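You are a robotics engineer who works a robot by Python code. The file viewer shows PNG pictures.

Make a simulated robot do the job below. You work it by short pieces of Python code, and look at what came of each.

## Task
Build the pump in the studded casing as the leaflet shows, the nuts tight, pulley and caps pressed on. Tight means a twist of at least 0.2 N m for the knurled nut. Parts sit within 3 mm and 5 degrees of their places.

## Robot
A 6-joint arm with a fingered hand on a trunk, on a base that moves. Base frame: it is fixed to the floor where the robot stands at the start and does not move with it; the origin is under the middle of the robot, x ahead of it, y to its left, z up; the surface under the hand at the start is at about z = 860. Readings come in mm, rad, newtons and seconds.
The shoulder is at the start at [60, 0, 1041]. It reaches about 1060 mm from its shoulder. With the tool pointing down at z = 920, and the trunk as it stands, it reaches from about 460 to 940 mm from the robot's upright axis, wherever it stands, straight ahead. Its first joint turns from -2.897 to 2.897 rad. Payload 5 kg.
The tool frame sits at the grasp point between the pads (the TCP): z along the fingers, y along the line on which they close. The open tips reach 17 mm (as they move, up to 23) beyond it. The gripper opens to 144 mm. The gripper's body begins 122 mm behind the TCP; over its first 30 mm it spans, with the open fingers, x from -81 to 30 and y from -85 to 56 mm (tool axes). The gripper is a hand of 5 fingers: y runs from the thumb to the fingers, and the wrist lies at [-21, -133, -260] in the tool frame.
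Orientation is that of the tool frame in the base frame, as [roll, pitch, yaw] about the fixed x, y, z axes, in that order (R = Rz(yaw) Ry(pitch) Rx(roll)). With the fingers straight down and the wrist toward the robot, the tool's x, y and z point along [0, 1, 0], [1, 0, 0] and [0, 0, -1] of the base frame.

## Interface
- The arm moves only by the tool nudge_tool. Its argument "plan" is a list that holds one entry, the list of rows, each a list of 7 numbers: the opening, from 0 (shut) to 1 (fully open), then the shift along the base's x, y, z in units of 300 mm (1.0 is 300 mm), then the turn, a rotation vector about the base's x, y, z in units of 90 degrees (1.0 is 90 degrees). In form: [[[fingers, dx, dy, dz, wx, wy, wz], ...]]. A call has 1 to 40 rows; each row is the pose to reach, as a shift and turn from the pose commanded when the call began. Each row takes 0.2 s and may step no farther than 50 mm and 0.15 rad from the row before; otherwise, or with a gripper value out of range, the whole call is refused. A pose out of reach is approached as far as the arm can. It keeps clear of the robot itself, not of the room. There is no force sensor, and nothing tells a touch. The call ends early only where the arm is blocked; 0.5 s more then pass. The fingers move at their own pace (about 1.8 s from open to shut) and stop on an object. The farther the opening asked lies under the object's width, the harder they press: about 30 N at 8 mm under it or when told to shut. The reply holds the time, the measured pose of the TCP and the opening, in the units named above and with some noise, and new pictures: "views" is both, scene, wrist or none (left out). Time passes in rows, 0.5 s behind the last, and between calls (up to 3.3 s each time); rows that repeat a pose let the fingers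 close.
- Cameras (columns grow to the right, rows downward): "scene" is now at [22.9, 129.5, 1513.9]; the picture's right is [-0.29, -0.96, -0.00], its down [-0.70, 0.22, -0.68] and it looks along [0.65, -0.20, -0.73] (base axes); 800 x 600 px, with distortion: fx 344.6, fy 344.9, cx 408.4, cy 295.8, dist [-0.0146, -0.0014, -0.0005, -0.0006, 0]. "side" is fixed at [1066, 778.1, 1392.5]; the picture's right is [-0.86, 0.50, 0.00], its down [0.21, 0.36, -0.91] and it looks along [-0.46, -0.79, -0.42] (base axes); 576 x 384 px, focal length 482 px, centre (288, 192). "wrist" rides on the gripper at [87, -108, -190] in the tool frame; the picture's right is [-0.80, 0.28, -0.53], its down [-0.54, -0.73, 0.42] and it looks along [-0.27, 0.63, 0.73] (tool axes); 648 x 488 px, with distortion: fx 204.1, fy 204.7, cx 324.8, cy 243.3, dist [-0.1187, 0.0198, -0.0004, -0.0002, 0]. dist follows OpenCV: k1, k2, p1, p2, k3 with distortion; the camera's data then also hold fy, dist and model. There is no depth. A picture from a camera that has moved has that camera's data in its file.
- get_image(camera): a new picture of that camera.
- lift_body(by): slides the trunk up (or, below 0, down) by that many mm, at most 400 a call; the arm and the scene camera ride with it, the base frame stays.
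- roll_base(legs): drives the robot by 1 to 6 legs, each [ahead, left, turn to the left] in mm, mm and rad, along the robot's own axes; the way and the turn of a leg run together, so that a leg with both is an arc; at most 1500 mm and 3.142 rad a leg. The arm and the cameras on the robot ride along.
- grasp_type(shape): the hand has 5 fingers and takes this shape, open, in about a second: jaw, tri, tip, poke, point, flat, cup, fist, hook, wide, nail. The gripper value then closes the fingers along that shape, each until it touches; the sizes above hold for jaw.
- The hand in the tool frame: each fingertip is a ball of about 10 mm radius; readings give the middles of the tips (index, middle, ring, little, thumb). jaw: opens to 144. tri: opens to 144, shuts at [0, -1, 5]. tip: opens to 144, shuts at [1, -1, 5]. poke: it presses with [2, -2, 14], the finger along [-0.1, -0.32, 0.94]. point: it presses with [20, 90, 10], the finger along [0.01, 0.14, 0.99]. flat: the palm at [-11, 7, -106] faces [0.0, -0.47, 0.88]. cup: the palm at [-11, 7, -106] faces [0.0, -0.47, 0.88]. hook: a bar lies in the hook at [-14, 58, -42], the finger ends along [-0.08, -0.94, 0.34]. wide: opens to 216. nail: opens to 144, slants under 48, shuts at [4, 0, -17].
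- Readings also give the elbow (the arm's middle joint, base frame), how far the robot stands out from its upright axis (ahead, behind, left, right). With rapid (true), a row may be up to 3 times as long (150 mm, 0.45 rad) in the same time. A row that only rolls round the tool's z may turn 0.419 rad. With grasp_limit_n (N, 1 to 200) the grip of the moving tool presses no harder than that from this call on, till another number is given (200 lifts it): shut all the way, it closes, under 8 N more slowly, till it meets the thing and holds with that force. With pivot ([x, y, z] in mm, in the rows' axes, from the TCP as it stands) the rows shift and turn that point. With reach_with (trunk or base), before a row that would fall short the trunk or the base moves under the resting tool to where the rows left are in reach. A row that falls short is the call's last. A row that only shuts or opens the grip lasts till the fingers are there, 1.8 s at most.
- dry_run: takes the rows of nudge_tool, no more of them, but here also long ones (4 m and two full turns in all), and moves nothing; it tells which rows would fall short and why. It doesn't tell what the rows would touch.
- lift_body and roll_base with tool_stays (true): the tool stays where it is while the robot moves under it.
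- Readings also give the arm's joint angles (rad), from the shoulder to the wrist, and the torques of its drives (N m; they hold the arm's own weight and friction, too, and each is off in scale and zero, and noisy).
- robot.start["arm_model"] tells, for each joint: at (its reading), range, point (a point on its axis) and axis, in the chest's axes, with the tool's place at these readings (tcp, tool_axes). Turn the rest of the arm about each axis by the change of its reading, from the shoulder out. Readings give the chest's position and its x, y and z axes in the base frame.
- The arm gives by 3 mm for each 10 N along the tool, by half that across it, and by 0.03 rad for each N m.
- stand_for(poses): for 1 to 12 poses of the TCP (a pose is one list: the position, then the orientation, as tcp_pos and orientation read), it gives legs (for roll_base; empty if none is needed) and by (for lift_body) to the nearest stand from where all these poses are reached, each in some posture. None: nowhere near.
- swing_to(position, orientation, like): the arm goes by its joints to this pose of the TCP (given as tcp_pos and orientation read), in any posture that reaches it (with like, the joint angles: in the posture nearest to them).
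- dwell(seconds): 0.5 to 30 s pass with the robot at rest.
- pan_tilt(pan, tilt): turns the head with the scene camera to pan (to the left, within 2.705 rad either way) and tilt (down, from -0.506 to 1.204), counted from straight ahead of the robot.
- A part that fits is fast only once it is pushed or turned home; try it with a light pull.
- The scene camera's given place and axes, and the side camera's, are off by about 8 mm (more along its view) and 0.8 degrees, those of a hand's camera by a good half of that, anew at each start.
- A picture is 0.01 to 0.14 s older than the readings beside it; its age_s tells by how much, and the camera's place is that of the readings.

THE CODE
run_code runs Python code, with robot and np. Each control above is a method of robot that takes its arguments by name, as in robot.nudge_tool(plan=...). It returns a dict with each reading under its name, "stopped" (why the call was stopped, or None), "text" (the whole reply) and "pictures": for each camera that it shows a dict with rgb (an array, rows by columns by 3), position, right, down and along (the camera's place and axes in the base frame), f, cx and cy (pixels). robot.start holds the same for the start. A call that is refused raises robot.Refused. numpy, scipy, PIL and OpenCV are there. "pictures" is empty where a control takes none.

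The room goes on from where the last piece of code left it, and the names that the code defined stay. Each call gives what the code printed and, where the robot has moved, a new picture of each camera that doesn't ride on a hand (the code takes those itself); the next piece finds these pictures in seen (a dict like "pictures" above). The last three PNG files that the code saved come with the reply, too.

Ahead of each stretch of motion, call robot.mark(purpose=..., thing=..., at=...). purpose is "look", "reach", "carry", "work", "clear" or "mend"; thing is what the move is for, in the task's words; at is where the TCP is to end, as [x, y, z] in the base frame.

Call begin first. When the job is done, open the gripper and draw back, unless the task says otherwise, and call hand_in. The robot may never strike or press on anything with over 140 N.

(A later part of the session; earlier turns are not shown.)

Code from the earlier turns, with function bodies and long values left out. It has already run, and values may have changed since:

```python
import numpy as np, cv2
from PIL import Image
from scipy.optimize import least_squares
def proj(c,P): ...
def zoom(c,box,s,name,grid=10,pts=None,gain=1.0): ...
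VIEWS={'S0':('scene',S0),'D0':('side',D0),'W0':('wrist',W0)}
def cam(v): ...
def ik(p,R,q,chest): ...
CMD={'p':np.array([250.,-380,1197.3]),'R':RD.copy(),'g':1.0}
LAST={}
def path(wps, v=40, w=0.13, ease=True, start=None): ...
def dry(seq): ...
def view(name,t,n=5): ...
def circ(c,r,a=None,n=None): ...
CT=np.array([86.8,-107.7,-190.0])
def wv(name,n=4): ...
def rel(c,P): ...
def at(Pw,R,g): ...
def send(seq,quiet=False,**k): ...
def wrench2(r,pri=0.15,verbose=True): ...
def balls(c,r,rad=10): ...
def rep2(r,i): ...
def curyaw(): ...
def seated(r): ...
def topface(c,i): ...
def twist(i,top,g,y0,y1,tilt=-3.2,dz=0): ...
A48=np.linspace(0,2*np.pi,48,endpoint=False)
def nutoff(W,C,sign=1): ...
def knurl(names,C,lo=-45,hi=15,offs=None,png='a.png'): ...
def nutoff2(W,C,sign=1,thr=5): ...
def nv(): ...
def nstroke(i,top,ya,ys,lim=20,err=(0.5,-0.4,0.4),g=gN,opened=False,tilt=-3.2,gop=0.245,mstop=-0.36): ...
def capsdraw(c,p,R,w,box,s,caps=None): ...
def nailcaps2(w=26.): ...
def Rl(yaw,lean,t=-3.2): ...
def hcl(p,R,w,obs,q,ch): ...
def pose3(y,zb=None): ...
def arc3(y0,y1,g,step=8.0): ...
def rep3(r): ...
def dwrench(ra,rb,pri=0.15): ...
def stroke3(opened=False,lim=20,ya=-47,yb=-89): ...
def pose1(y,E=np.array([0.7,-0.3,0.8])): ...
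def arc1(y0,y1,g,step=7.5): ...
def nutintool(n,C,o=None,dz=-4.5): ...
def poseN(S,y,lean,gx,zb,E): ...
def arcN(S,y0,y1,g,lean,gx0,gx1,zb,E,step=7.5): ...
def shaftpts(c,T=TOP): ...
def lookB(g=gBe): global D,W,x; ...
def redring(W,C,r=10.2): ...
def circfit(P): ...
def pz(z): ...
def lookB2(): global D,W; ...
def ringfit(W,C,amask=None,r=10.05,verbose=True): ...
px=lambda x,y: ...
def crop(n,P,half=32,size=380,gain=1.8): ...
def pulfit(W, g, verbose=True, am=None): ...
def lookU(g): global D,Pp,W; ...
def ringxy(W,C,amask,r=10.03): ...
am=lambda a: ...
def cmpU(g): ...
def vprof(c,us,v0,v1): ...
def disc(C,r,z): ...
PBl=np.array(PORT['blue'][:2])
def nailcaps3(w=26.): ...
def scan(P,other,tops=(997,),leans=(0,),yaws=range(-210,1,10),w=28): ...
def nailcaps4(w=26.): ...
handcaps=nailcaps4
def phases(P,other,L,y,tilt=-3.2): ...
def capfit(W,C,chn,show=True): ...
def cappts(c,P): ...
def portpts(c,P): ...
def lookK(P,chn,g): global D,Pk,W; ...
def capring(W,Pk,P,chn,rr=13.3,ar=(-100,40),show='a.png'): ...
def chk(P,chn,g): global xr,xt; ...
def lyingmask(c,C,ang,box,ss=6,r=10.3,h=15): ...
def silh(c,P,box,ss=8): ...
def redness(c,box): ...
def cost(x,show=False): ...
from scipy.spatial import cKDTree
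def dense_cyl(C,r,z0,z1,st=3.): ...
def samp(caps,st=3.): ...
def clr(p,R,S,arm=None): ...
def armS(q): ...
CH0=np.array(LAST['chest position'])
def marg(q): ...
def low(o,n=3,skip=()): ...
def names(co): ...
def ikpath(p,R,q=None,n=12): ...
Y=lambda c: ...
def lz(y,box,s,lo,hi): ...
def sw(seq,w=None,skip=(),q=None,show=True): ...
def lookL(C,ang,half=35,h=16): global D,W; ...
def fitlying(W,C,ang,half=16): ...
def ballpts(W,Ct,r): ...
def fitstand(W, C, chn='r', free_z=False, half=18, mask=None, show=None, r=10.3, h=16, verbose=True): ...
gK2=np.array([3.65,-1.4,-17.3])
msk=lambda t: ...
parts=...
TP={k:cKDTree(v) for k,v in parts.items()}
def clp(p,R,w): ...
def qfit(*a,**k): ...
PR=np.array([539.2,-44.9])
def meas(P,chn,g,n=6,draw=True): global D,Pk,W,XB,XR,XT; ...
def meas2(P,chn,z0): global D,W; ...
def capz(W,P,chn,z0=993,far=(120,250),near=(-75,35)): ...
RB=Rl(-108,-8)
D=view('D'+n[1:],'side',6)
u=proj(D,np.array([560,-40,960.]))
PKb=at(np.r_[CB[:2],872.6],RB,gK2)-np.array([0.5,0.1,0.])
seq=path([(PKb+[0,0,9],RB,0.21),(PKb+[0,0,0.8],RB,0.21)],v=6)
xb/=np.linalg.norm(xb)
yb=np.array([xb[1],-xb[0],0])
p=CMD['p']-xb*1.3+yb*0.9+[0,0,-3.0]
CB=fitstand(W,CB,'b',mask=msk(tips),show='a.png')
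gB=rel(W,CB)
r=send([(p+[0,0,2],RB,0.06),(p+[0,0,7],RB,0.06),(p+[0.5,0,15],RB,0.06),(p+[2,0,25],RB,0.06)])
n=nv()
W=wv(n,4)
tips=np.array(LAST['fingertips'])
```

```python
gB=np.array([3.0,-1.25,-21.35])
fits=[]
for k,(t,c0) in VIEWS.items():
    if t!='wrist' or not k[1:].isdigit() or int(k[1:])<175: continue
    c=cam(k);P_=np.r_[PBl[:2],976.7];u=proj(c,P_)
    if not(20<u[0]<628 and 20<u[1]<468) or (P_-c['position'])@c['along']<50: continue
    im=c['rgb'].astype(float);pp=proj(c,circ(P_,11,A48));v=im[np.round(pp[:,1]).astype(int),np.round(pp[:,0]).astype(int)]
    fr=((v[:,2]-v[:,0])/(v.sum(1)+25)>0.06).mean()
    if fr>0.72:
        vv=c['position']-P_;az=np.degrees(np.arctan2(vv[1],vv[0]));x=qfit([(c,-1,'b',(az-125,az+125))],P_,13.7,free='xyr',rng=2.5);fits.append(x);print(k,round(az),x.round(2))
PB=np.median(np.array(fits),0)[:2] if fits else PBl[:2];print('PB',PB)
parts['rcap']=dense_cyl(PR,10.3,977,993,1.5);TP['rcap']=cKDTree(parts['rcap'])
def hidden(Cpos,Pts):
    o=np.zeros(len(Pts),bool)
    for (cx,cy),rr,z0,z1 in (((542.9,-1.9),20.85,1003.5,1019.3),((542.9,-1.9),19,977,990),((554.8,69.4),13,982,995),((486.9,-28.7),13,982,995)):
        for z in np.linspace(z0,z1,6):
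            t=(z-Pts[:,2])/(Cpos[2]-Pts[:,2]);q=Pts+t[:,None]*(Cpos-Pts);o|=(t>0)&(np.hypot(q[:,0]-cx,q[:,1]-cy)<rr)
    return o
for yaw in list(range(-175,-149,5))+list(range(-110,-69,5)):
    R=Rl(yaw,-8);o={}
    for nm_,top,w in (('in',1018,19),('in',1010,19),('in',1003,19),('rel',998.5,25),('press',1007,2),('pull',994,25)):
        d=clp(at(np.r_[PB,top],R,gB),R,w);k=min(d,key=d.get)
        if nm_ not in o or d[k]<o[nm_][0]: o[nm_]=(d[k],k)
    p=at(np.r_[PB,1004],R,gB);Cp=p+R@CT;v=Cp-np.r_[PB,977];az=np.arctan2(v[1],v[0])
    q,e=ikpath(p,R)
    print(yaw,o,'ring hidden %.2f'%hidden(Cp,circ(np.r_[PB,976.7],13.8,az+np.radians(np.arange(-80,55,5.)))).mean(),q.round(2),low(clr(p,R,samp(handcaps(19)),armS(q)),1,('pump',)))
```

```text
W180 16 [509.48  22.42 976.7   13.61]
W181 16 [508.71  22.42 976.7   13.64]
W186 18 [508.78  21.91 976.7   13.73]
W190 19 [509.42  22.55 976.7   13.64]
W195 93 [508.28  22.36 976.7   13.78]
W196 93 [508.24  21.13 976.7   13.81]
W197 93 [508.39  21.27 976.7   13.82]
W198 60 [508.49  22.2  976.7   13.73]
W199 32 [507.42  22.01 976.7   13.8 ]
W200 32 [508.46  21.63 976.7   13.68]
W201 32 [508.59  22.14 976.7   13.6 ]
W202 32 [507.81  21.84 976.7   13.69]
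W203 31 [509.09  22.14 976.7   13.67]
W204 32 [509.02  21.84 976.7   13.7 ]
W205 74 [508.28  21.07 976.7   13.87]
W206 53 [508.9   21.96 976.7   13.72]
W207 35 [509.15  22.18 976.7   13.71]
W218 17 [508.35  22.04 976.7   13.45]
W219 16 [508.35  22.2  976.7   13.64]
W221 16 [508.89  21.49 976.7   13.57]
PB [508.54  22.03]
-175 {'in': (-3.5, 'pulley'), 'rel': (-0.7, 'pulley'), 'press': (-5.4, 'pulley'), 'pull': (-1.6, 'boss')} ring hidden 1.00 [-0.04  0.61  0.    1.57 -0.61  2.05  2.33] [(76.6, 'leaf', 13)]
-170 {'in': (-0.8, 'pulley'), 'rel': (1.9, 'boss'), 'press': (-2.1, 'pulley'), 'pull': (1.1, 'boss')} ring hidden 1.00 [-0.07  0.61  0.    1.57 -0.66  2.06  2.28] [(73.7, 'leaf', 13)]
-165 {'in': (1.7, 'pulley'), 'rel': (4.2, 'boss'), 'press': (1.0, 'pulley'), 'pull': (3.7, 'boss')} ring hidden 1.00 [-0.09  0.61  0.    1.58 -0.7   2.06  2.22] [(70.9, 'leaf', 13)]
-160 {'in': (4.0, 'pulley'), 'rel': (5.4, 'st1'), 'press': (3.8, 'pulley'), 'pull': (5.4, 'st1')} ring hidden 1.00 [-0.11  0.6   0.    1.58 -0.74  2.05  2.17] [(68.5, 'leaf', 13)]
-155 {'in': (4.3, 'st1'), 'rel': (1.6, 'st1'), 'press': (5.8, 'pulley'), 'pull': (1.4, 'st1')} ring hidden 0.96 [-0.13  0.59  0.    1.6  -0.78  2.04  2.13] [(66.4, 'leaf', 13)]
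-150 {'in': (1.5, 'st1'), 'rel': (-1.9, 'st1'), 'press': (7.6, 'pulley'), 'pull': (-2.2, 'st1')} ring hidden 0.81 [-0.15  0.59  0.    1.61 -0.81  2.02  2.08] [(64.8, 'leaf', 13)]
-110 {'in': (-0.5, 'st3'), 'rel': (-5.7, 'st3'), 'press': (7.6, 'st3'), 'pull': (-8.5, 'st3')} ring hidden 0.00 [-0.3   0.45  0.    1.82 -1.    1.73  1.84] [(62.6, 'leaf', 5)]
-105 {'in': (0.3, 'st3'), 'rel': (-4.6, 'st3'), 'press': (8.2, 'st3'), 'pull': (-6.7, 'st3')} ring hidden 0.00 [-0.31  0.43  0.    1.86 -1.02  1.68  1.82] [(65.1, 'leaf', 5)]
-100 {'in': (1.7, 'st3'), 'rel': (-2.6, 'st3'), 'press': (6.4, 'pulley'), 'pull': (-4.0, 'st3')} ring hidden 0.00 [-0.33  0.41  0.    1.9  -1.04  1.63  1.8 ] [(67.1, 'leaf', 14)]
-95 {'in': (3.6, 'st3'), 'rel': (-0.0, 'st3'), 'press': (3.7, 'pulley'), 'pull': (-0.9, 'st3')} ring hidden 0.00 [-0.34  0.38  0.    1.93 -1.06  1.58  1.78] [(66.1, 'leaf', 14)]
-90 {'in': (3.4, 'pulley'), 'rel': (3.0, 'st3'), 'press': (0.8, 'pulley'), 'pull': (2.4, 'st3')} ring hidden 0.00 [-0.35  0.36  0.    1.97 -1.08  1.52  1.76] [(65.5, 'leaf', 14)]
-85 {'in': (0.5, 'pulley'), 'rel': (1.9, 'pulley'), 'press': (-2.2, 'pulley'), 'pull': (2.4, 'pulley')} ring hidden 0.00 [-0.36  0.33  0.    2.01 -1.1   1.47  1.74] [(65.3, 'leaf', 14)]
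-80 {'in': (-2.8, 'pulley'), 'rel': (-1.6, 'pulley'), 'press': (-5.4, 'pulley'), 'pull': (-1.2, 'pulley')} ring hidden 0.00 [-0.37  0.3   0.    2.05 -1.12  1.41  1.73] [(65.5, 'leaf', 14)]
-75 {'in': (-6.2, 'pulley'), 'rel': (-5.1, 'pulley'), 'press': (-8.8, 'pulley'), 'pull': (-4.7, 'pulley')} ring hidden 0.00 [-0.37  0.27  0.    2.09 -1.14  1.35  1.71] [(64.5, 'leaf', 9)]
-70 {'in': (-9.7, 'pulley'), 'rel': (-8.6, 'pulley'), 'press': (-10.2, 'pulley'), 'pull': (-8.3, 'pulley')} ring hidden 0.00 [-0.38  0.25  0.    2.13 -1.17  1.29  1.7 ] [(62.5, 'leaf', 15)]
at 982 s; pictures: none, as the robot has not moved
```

```python
PB=np.array([508.7,22.1]);RQ=Rl(-92,-8);xq=RQ[:,0].copy();xq[2]=0;xq/=np.linalg.norm(xq);yq=np.array([xq[1],-xq[0],0])
PH=at(np.r_[PB,1011],RQ,gB)-xq*1.5-np.array([0.6,-0.5,0]);print(PH)
seq=path([((535,-440,930),Rl(-110,-8),0.06),((615,-310,990),Rl(-114,-8),0.06),((640,-150,1035),Rl(-110,-8),0.06),((590,-20,1042),Rl(-98,-8),0.06),(PH+[14,0,48],RQ,0.06),(PH-xq*3+[0,0,30],RQ,0.06)],v=42)
seq+=[(PH-xq*2.5+[0,0,20],RQ,0.06),(PH-xq*1.5+[0,0,11],RQ,0.06),(PH-xq*.5+[0,0,4.5],RQ,0.06),(PH,RQ,0.06)]
sw(seq,w=19);dry(seq)
q=np.array(LAST['joint angles'])
for i,(p,R,g) in enumerate(seq):
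    q,e=ik(p,R,q,CH0);print(i,p.round(1),low(clr(p,R,samp(handcaps(19)),armS(q)),2))
```

```text
[500.59  20.42 990.38]
22 rows {'pump': (6.2, 3, 21), 'table': (35.0, 0, 0), 'leaf': (35.5, 11, 0), 'lbase': (64.7, 3, 0), 'plate': (99.0, 0, 0), 'bolt': (99.0, 0, 0), 'tray': (99.0, 0, 0)} step 0.14 margin 0.61 q [-0.35  0.35  0.    1.96 -1.08  1.56  1.75]
every row is in reach
fingertips at the last pose, as now bent (base frame): [[508.0, 4.0, 1007.0], [500.0, 29.0, 1070.0], [479.0, 33.0, 1082.0], [464.0, 36.0, 1092.0], [507.0, 42.0, 1007.0]]
0 [ 495.6 -460.3  889.9] [(35.0, 'table', 0), (35.5, 'leaf', 11)]
1 [ 516.4 -451.6  912.1] [(53.6, 'leaf', 11), (57.2, 'table', 0)]
2 [ 541.  -435.2  935. ] [(79.6, 'leaf', 11), (80.1, 'table', 0)]
3 [ 564.7 -409.5  952.4] [(97.5, 'table', 0), (98.5, 'leaf', 15)]
4 [ 587.  -375.8  967. ] [(99.0, 'bolt', 0), (99.0, 'lbase', 0)]
5 [ 605.2 -338.8  980.1] [(99.0, 'bolt', 0), (99.0, 'lbase', 0)]
6 [ 616.9 -302.6  992.7] [(99.0, 'bolt', 0), (99.0, 'lbase', 0)]
7 [ 625.8 -265.4 1006. ] [(99.0, 'bolt', 0), (99.0, 'lbase', 0)]
8 [ 633.2 -226.2 1018.9] [(99.0, 'bolt', 0), (99.0, 'lbase', 0)]
9 [ 638.3 -186.5 1029.3] [(97.8, 'leaf', 11), (99.0, 'bolt', 0)]
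10 [ 640.  -147.6 1035.2] [(86.5, 'pump', 1), (88.5, 'leaf', 11)]
11 [ 633.5 -106.7 1038.3] [(65.8, 'pump', 1), (73.9, 'leaf', 11)]
12 [ 618.2  -65.4 1040.6] [(53.3, 'pump', 0), (65.7, 'leaf', 11)]
13 [ 598.1  -30.3 1041.9] [(47.1, 'pump', 0), (69.7, 'leaf', 11)]
14 [ 571.5   -3.9 1041.7] [(30.4, 'pump', 3), (74.4, 'leaf', 9)]
15 [ 531.8   17.  1040. ] [(25.7, 'pump', 3), (74.4, 'leaf', 14)]
16 [ 507.    20.5 1033.3] [(21.2, 'pump', 3), (68.8, 'leaf', 5)]
17 [ 497.6   20.5 1020.4] [(16.2, 'pump', 3), (65.5, 'leaf', 5)]
18 [ 498.1   20.5 1010.4] [(10.5, 'pump', 3), (66.9, 'leaf', 5)]
19 [ 499.1   20.5 1001.4] [(7.6, 'pump', 3), (66.9, 'leaf', 14)]
20 [500.1  20.4 994.9] [(6.6, 'pump', 3), (66.3, 'leaf', 14)]
21 [500.6  20.4 990.4] [(6.2, 'pump', 3), (66.0, 'leaf', 14)]
at 982 s; pictures: scene, side
```

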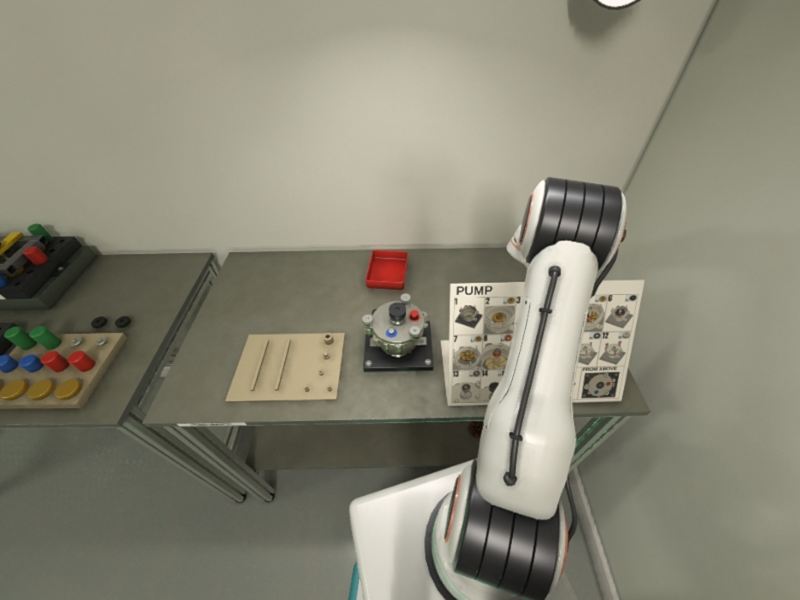

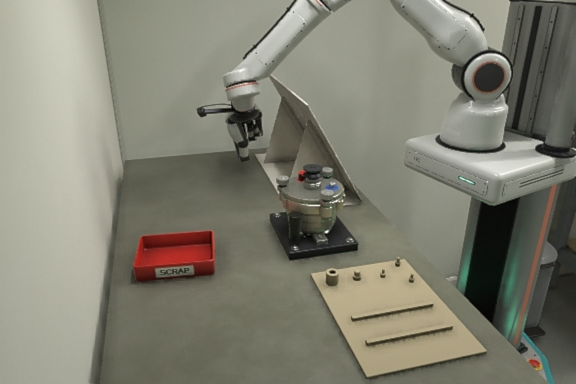

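```python
r=send(seq);wrench2(r)
off=meas(PB,'b',gB)
Image.fromarray(W['rgb']).resize((1296,976),Image.BICUBIC).save('c.png')
```

```text
t 987.8 stop None tcp [500.1  20.1 991.3] err [-0.49 -0.32  0.92] rot err(deg) [ 0.18 -0.1   0.08] gap 14.8
  tips [[5.3, 17.7, -16.1], [-11.2, -4.9, -78.2], [-34.6, -7.9, -88.2], [-50.8, -10.2, -95.1], [2.5, -20.9, -16.9]]
  q [-0.346, 0.344, 0.0, 1.962, -1.075, 1.559, 1.752] tau [-0.13, -21.41, -0.28, -11.29, -1.63, 0.84, 0.07] chest [1.5, 0.9, 1172.5]
   F [-0.1 -0.  -0.6] M [0.06 0.01 0.01] Mz 0.01 +- 0.06 chi 1.3
W283 tool [500.53  19.51 990.69] err [-0.06 -0.91  0.31] rot [ 0.09 -0.08  0.11] cam-reading [ 0.87 -1.18 -1.22]
  cap top z 1011.3 ring [508.38  22.06] [508.5   22.11] | top-ring [-1.14 -0.72] mouth-ring [-1.74 -0.05] | top in tool [  3.73  -0.89 -21.43]
at 988 s; pictures: scene, side, a.png, b.png, c.png
```

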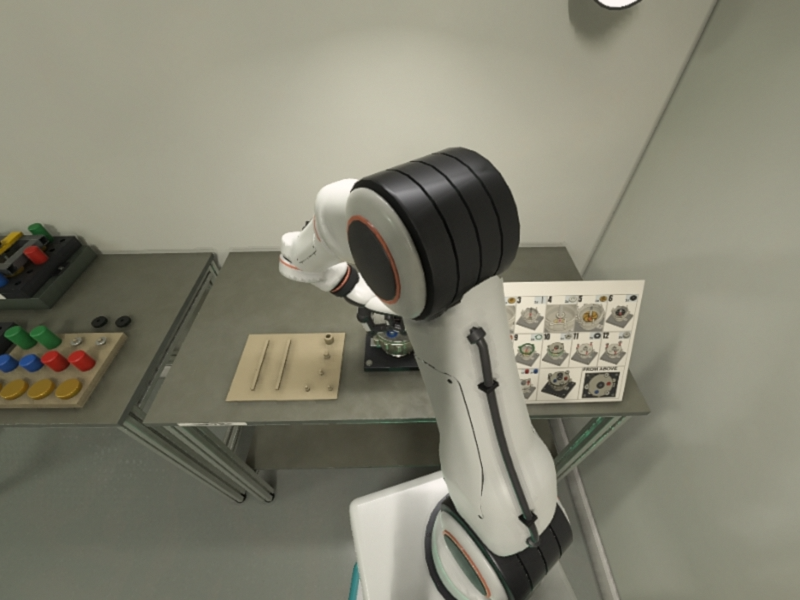

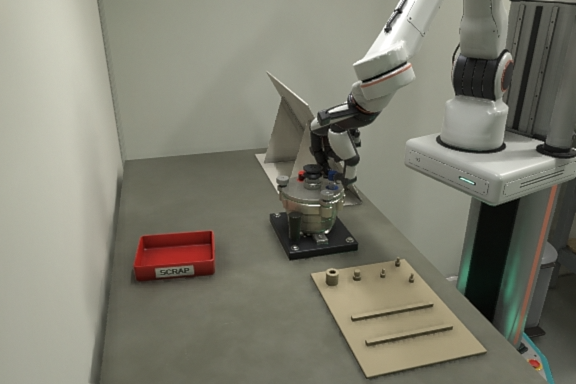

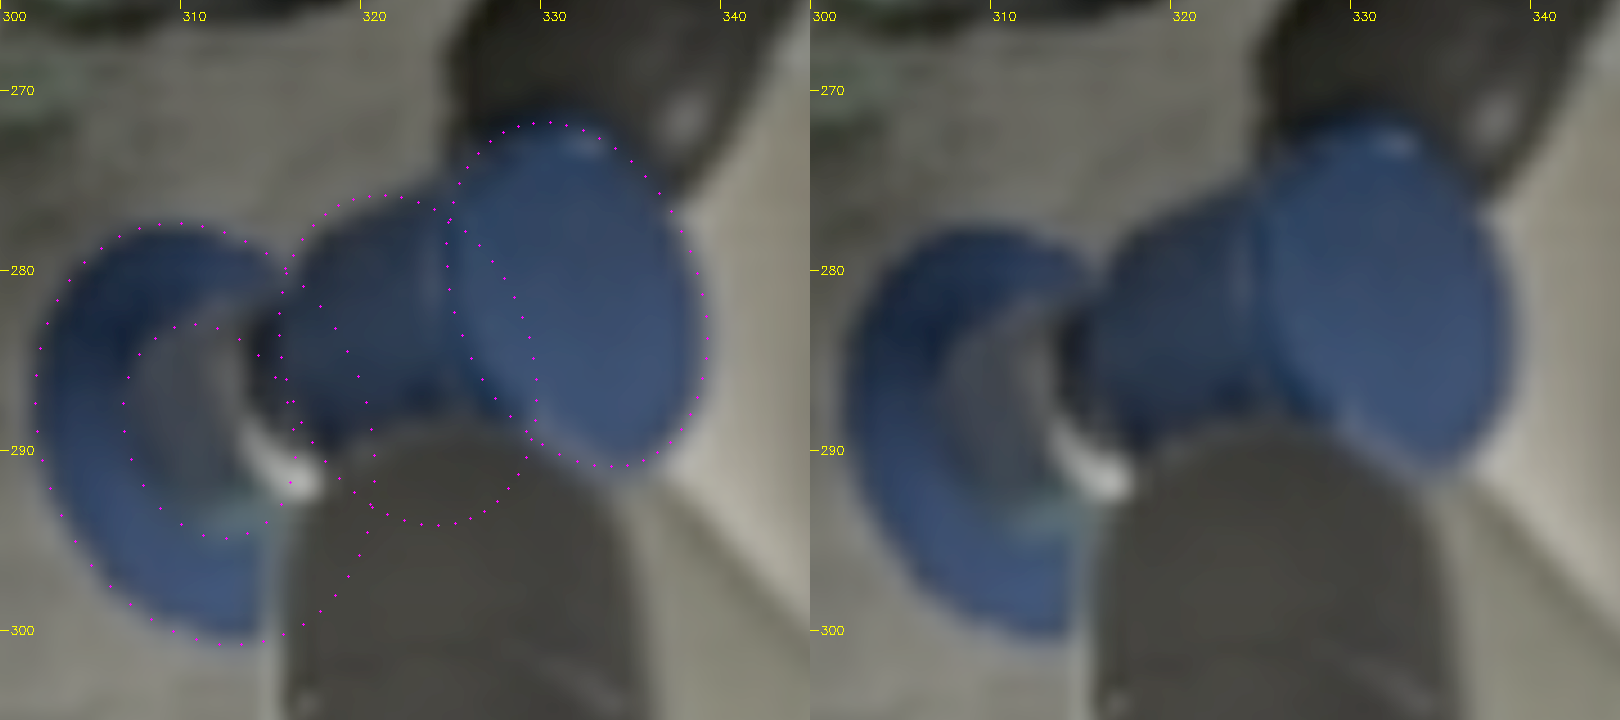

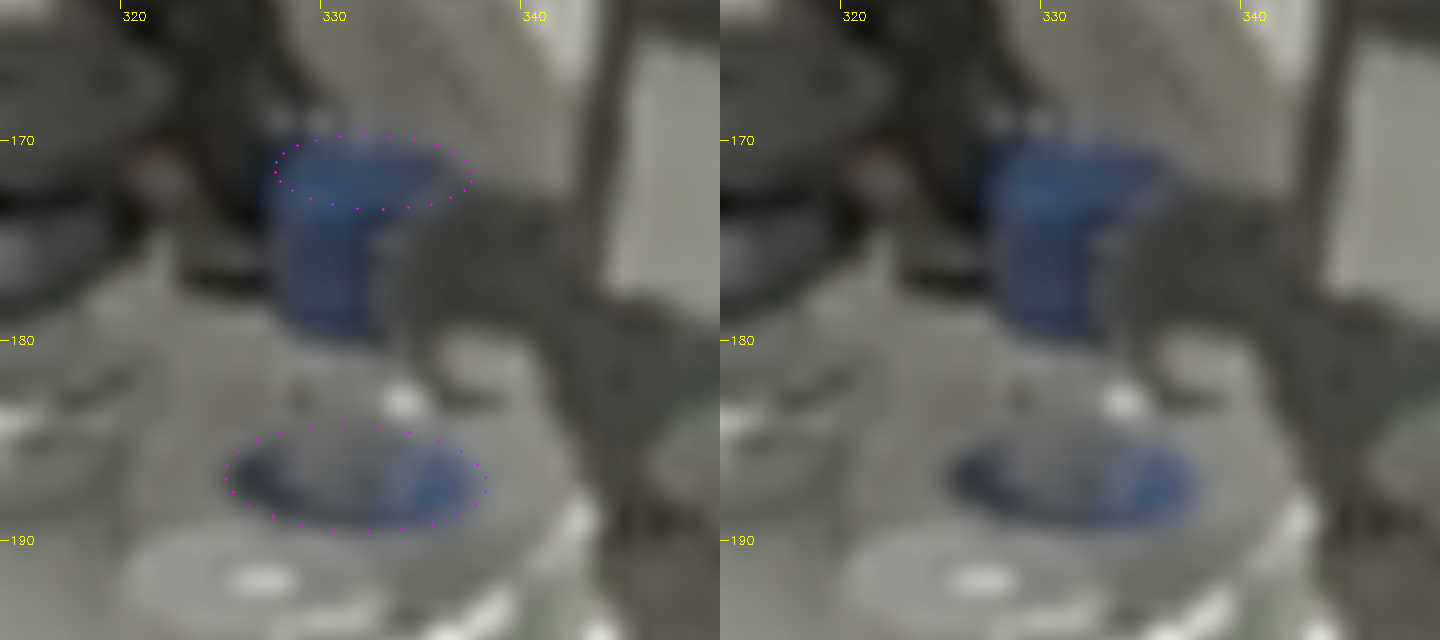

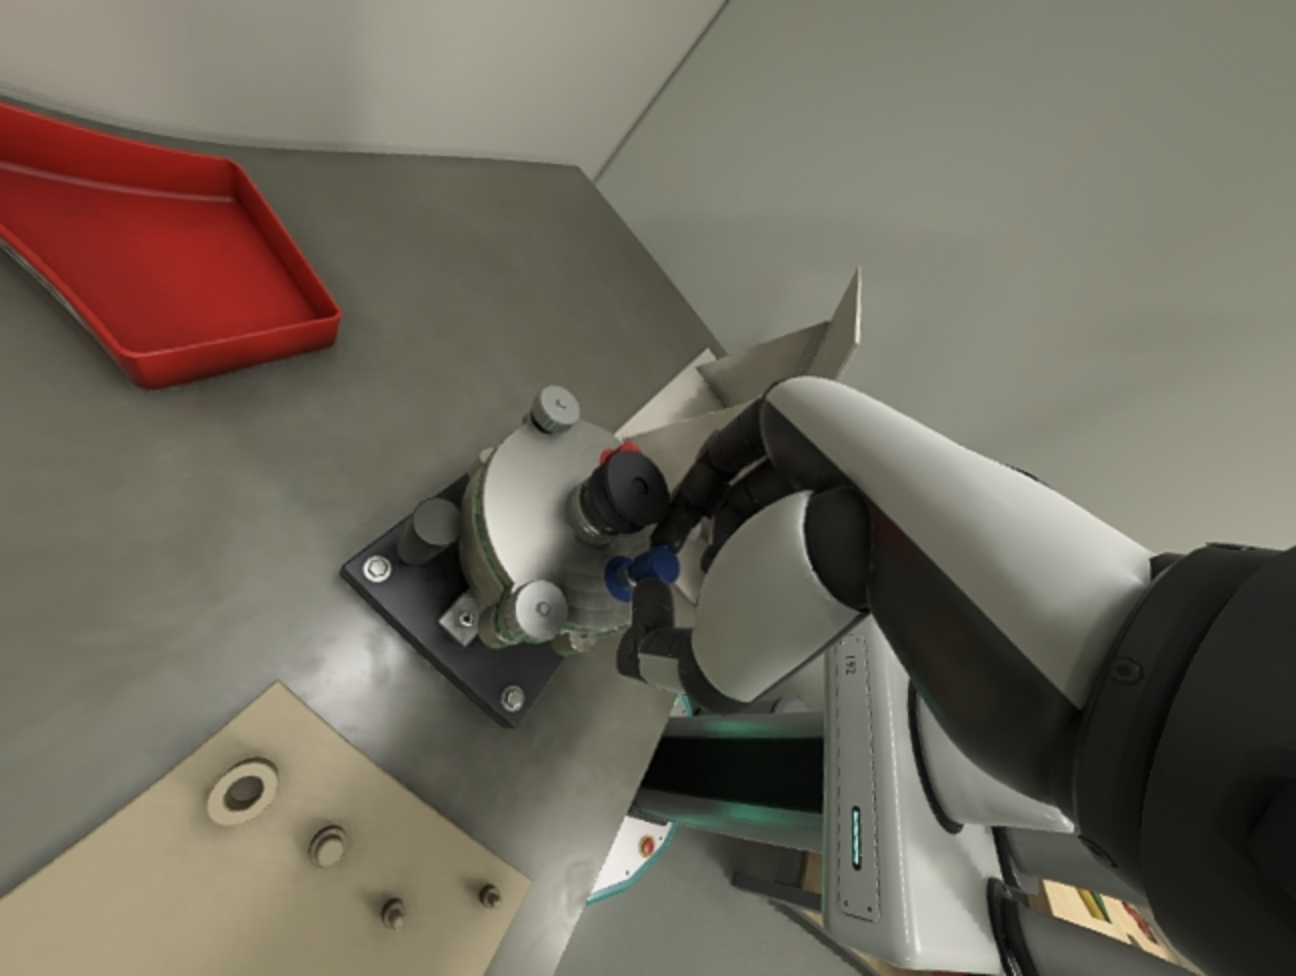

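```python
p=CMD['p'].copy();d=np.array([1.2,0.45,0])
r=send([(p+d*.6+[0,0,-1.3],RQ,0.06),(p+d+[0,0,-3],RQ,0.06),(p+d+[0,0,-4.8],RQ,0.06),(p+d+[0,0,-6.4],RQ,0.06)]);wrench2(r)
off=meas(PB,'b',gB)
```

```text
t 989.1 stop None tcp [501.6  21.3 984.1] err [-0.19  0.43  0.12] rot err(deg) [ 0.12 -0.1   0.15] gap 14.8
  tips [[3.8, 17.3, -15.9], [-11.2, -4.9, -78.2], [-34.6, -7.9, -88.2], [-50.8, -10.2, -95.1], [3.2, -19.6, -18.2]]
  q [-0.347, 0.36, 0.0, 1.958, -1.072, 1.545, 1.766] tau [-0.69, -21.55, 0.07, -11.52, -1.64, 0.8, 0.08] chest [1.6, 1.0, 1172.5]
   F [ 0.2  0.7 -0.4] M [-0.02  0.01  0.02] Mz 0.02 +- 0.06 chi 1.5
W284 tool [502.38  21.4  983.79] err [ 0.59  0.53 -0.19] rot [ 0.07 -0.04  0.12] cam-reading [ 1.56  0.19 -0.62]
  cap top z 1004.4 ring [508.47  23.18] [508.58  23.23] | top-ring [ 0.29 -0.04] mouth-ring [-0.54  0.64] | top in tool [  3.4   -0.79 -21.38]
at 989 s; pictures: scene, side, a.png, b.png
```

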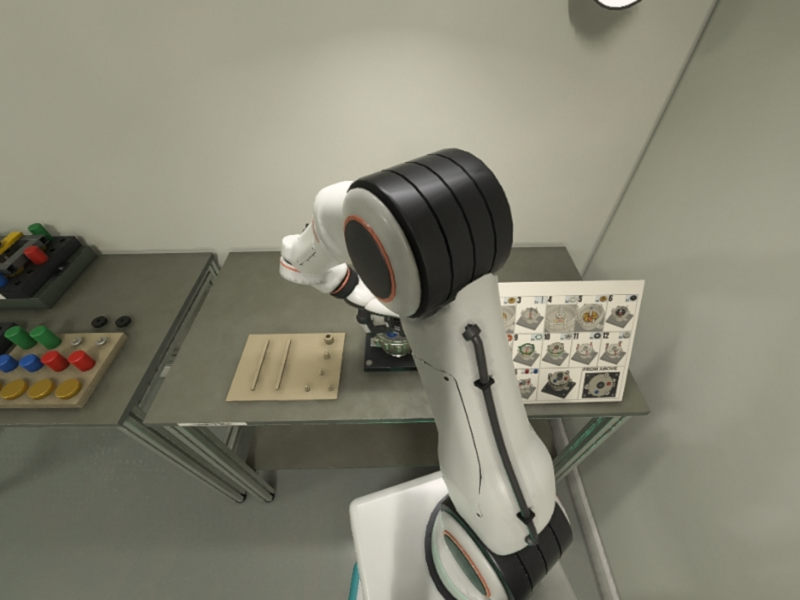

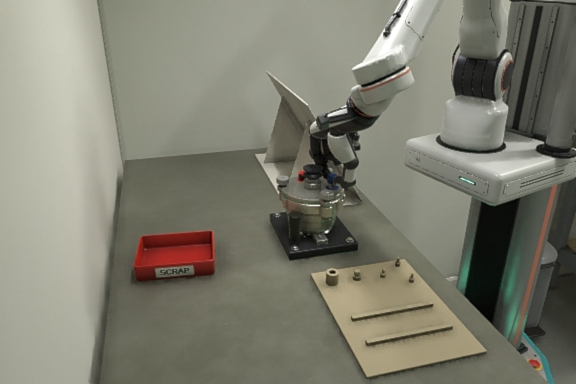

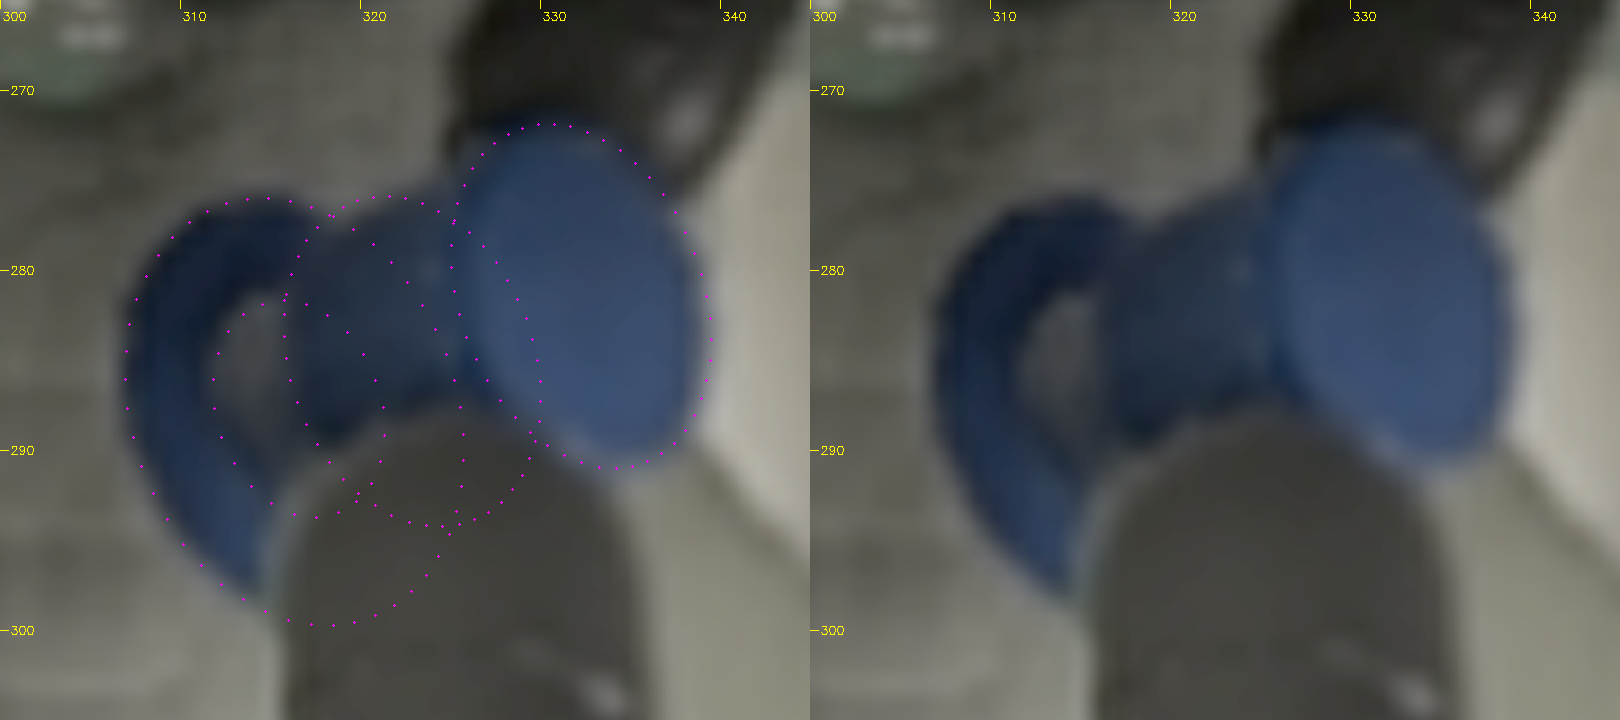

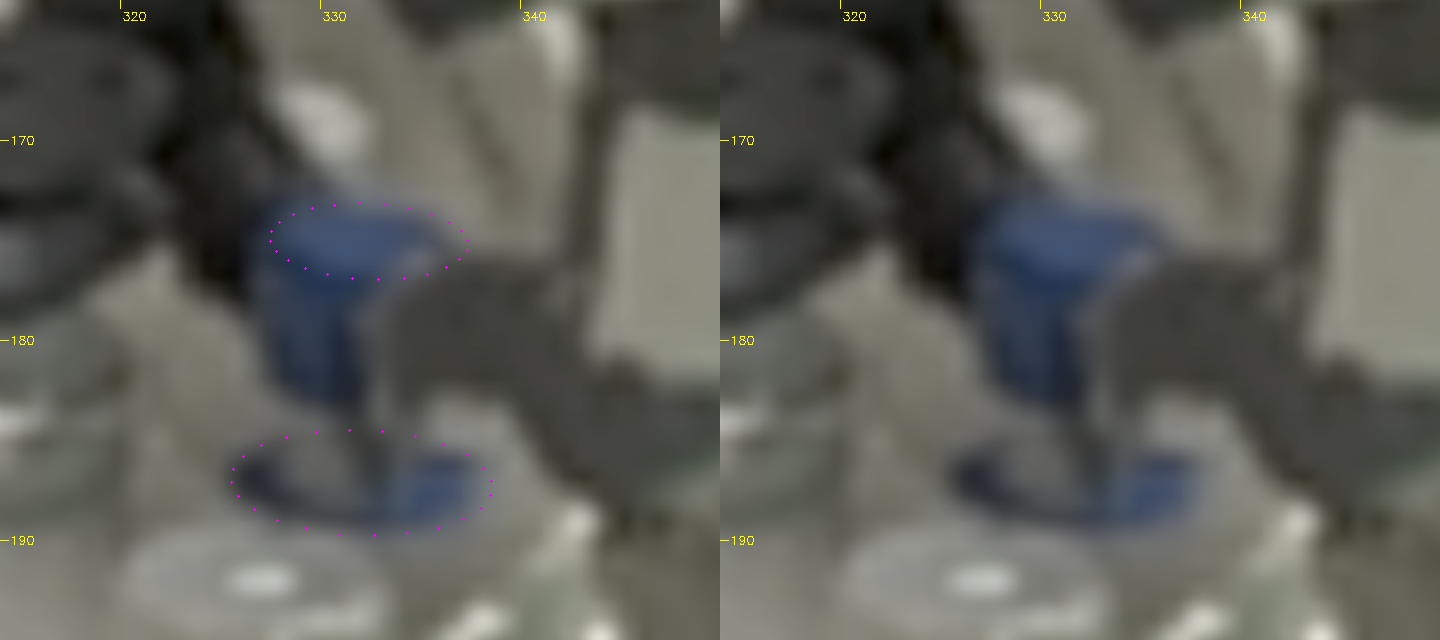

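```python
p=CMD['p'].copy();d=np.array([-0.1,-0.1,0])
r=send([(p+d+[0,0,-1.3],RQ,0.06),(p+d+[0,0,-2.9],RQ,0.06),(p+d+[0,0,-4.5],RQ,0.06)]);wrench2(r)
off=meas(PB,'b',gB,n=4)
```

```text
t 990.1 stop None tcp [503.1  19.8 979. ] err [ 1.41 -0.97 -0.48] rot err(deg) [ 0.12 -0.1   0.15] gap 11.9
  tips [[3.8, 14.4, -15.9], [-11.2, -4.9, -78.2], [-35.2, -7.3, -88.4], [-50.8, -10.2, -95.1], [3.1, -19.1, -17.4]]
  q [-0.346, 0.372, 0.0, 1.958, -1.07, 1.532, 1.777] tau [-0.33, -21.21, 0.0, -11.0, -1.58, 0.7, 0.1] chest [1.5, 1.0, 1172.6]
   F [ 0.5  0.1 -2. ] M [0.01 0.01 0.01] Mz 0.01 +- 0.06 chi 1.1
W285 tool [503.17  20.16 979.15] err [ 1.48 -0.62 -0.33] rot [ 0.12 -0.11  0.14] cam-reading [0.15 0.71 0.3 ]
  cap top z 999.8 ring [507.89  22.16] [508.01  22.2 ] | top-ring [5.91 0.85] mouth-ring [ 1.02 -5.95] | top in tool [  7.6   -2.02 -22.03]
at 990 s; pictures: scene, side, a.png, b.png
```

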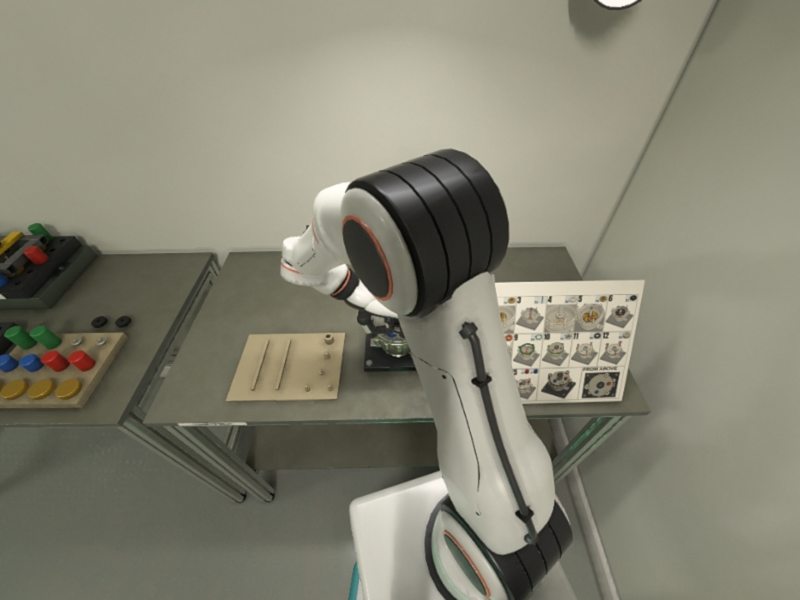

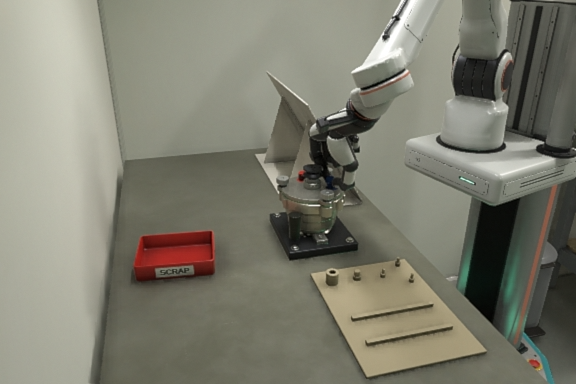

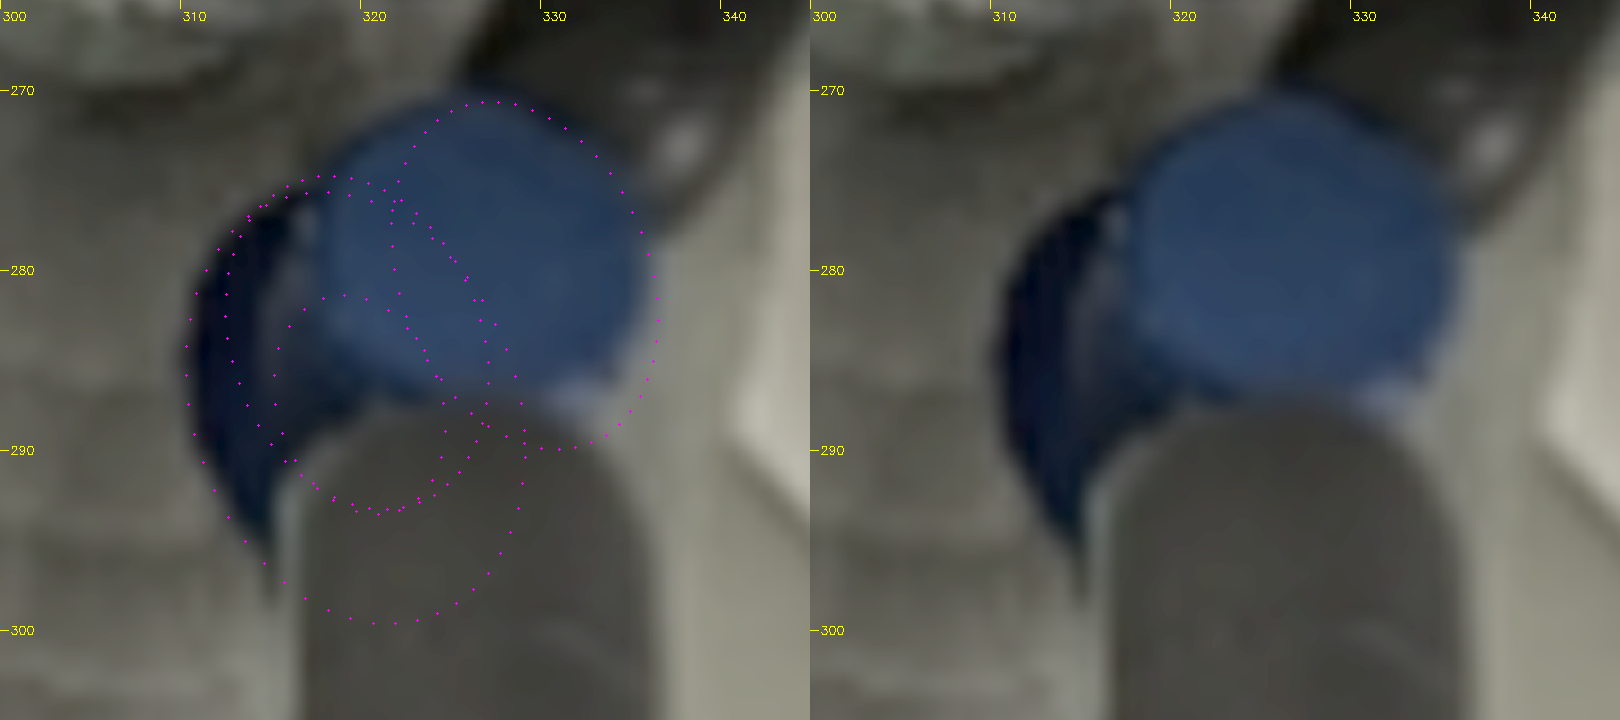

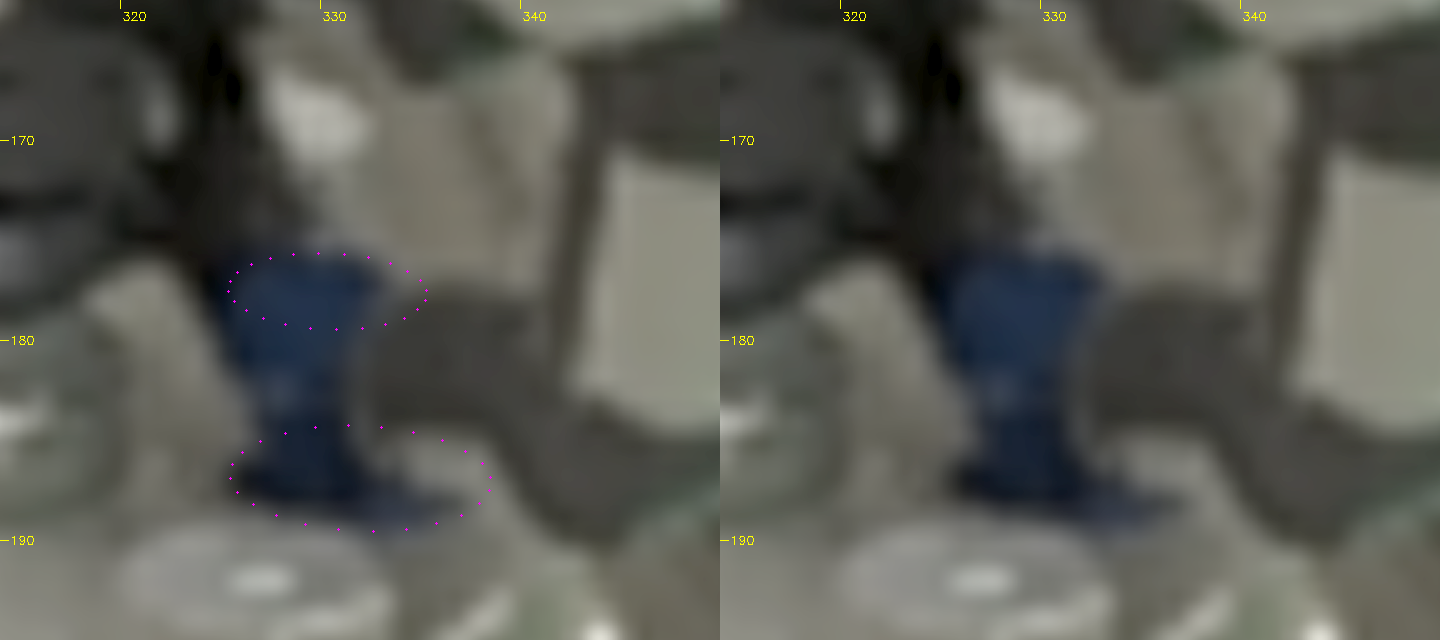

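```python
def capgeom(x,r=10.2,h=16):
    n=np.array([np.sin(x[3]),np.sin(x[4]),0]);n[2]=np.sqrt(max(1e-6,1-n@n));T=np.array(x[:3]);return T,n
def ring3(C,n,r,a=A48):
    e1_=np.cross([0,1.,0],n);e1_/=np.linalg.norm(e1_);e2_=np.cross(n,e1_);return C+r*(np.outer(np.cos(a),e1_)+np.outer(np.sin(a),e2_))
# top face edge points by eye (wrist), and side picture
wp_=np.array([(317.7,277),(318.6,274),(321.5,271.4),(326,270.1),(330,271.4),(334,274.3),(336.1,279.5),(335,284),(333.5,286.5),(317.6,281),(319,284.7),(322,286.6)])
dp_=np.array([(324.8,177.5),(326.5,175.8),(330,175.8),(332.5,177.5),(325.3,180),(328.3,182.3)])
A200=np.linspace(0,2*np.pi,400)
ringoff=np.r_[PB-XR[:2],0]
def resid(x):
    T,n=capgeom(x);P_=ring3(T,n,10.0,A200);a=proj(W,P_);b=proj(D,P_+ringoff)
    pin=W['tp']+W['tR']@np.array([3.5,-2.3,-16.7]);dv=pin-T;dl=dv-(dv@n)*n
    return np.r_[[np.linalg.norm(a-p_,axis=1).min() for p_ in wp_],[0.8*np.linalg.norm(b-p_,axis=1).min() for p_ in dp_],0.1*dl]
s=least_squares(resid,[512,21,999,0.4,0]);T,nn=capgeom(s.x);M=T-16*nn
pin=W['tp']+W['tR']@np.array([3.5,-2.3,-16.7]);P0=np.r_[XR[:2],986.7]
print('top',(T-P0).round(1),'tilt',np.degrees(s.x[3:]).round(1),'mouth',(M-P0).round(1),'pinch',(pin-P0).round(1),'res',np.abs(s.fun).round(1))
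pw=np.vstack([ring3(T,nn,10),ring3(M,nn,10.2),ring3(M,nn,7.3,A48[::2]),circ(P0,7,A48[::2])])
Image.fromarray(np.hstack([zoom(W,(305,265,345,305),20,None,gain=2.,pts=proj(W,pw)),zoom(D,(318,168,343,193),32,None,gain=2.,pts=proj(D,pw[::2]+ringoff))])).save('a.png')
Image.fromarray(np.hstack([zoom(W,(305,265,345,305),20,None,gain=2.2),zoom(D,(318,168,343,193),32,None,gain=2.2)])).save('b.png')
```

```text
top [ 8.2  0.6 10.7] tilt [24.6 11. ] mouth [ 1.5 -2.5 -3.5] pinch [1.1 1.  8.4] res [0.1 0.2 0.  0.1 0.3 0.1 0.2 0.1 0.2 0.1 0.4 0.4 0.2 0.3 0.4 0.9 0.7 0.  0.5 0.1 0.2]
at 990 s; pictures: a.png, b.png
```

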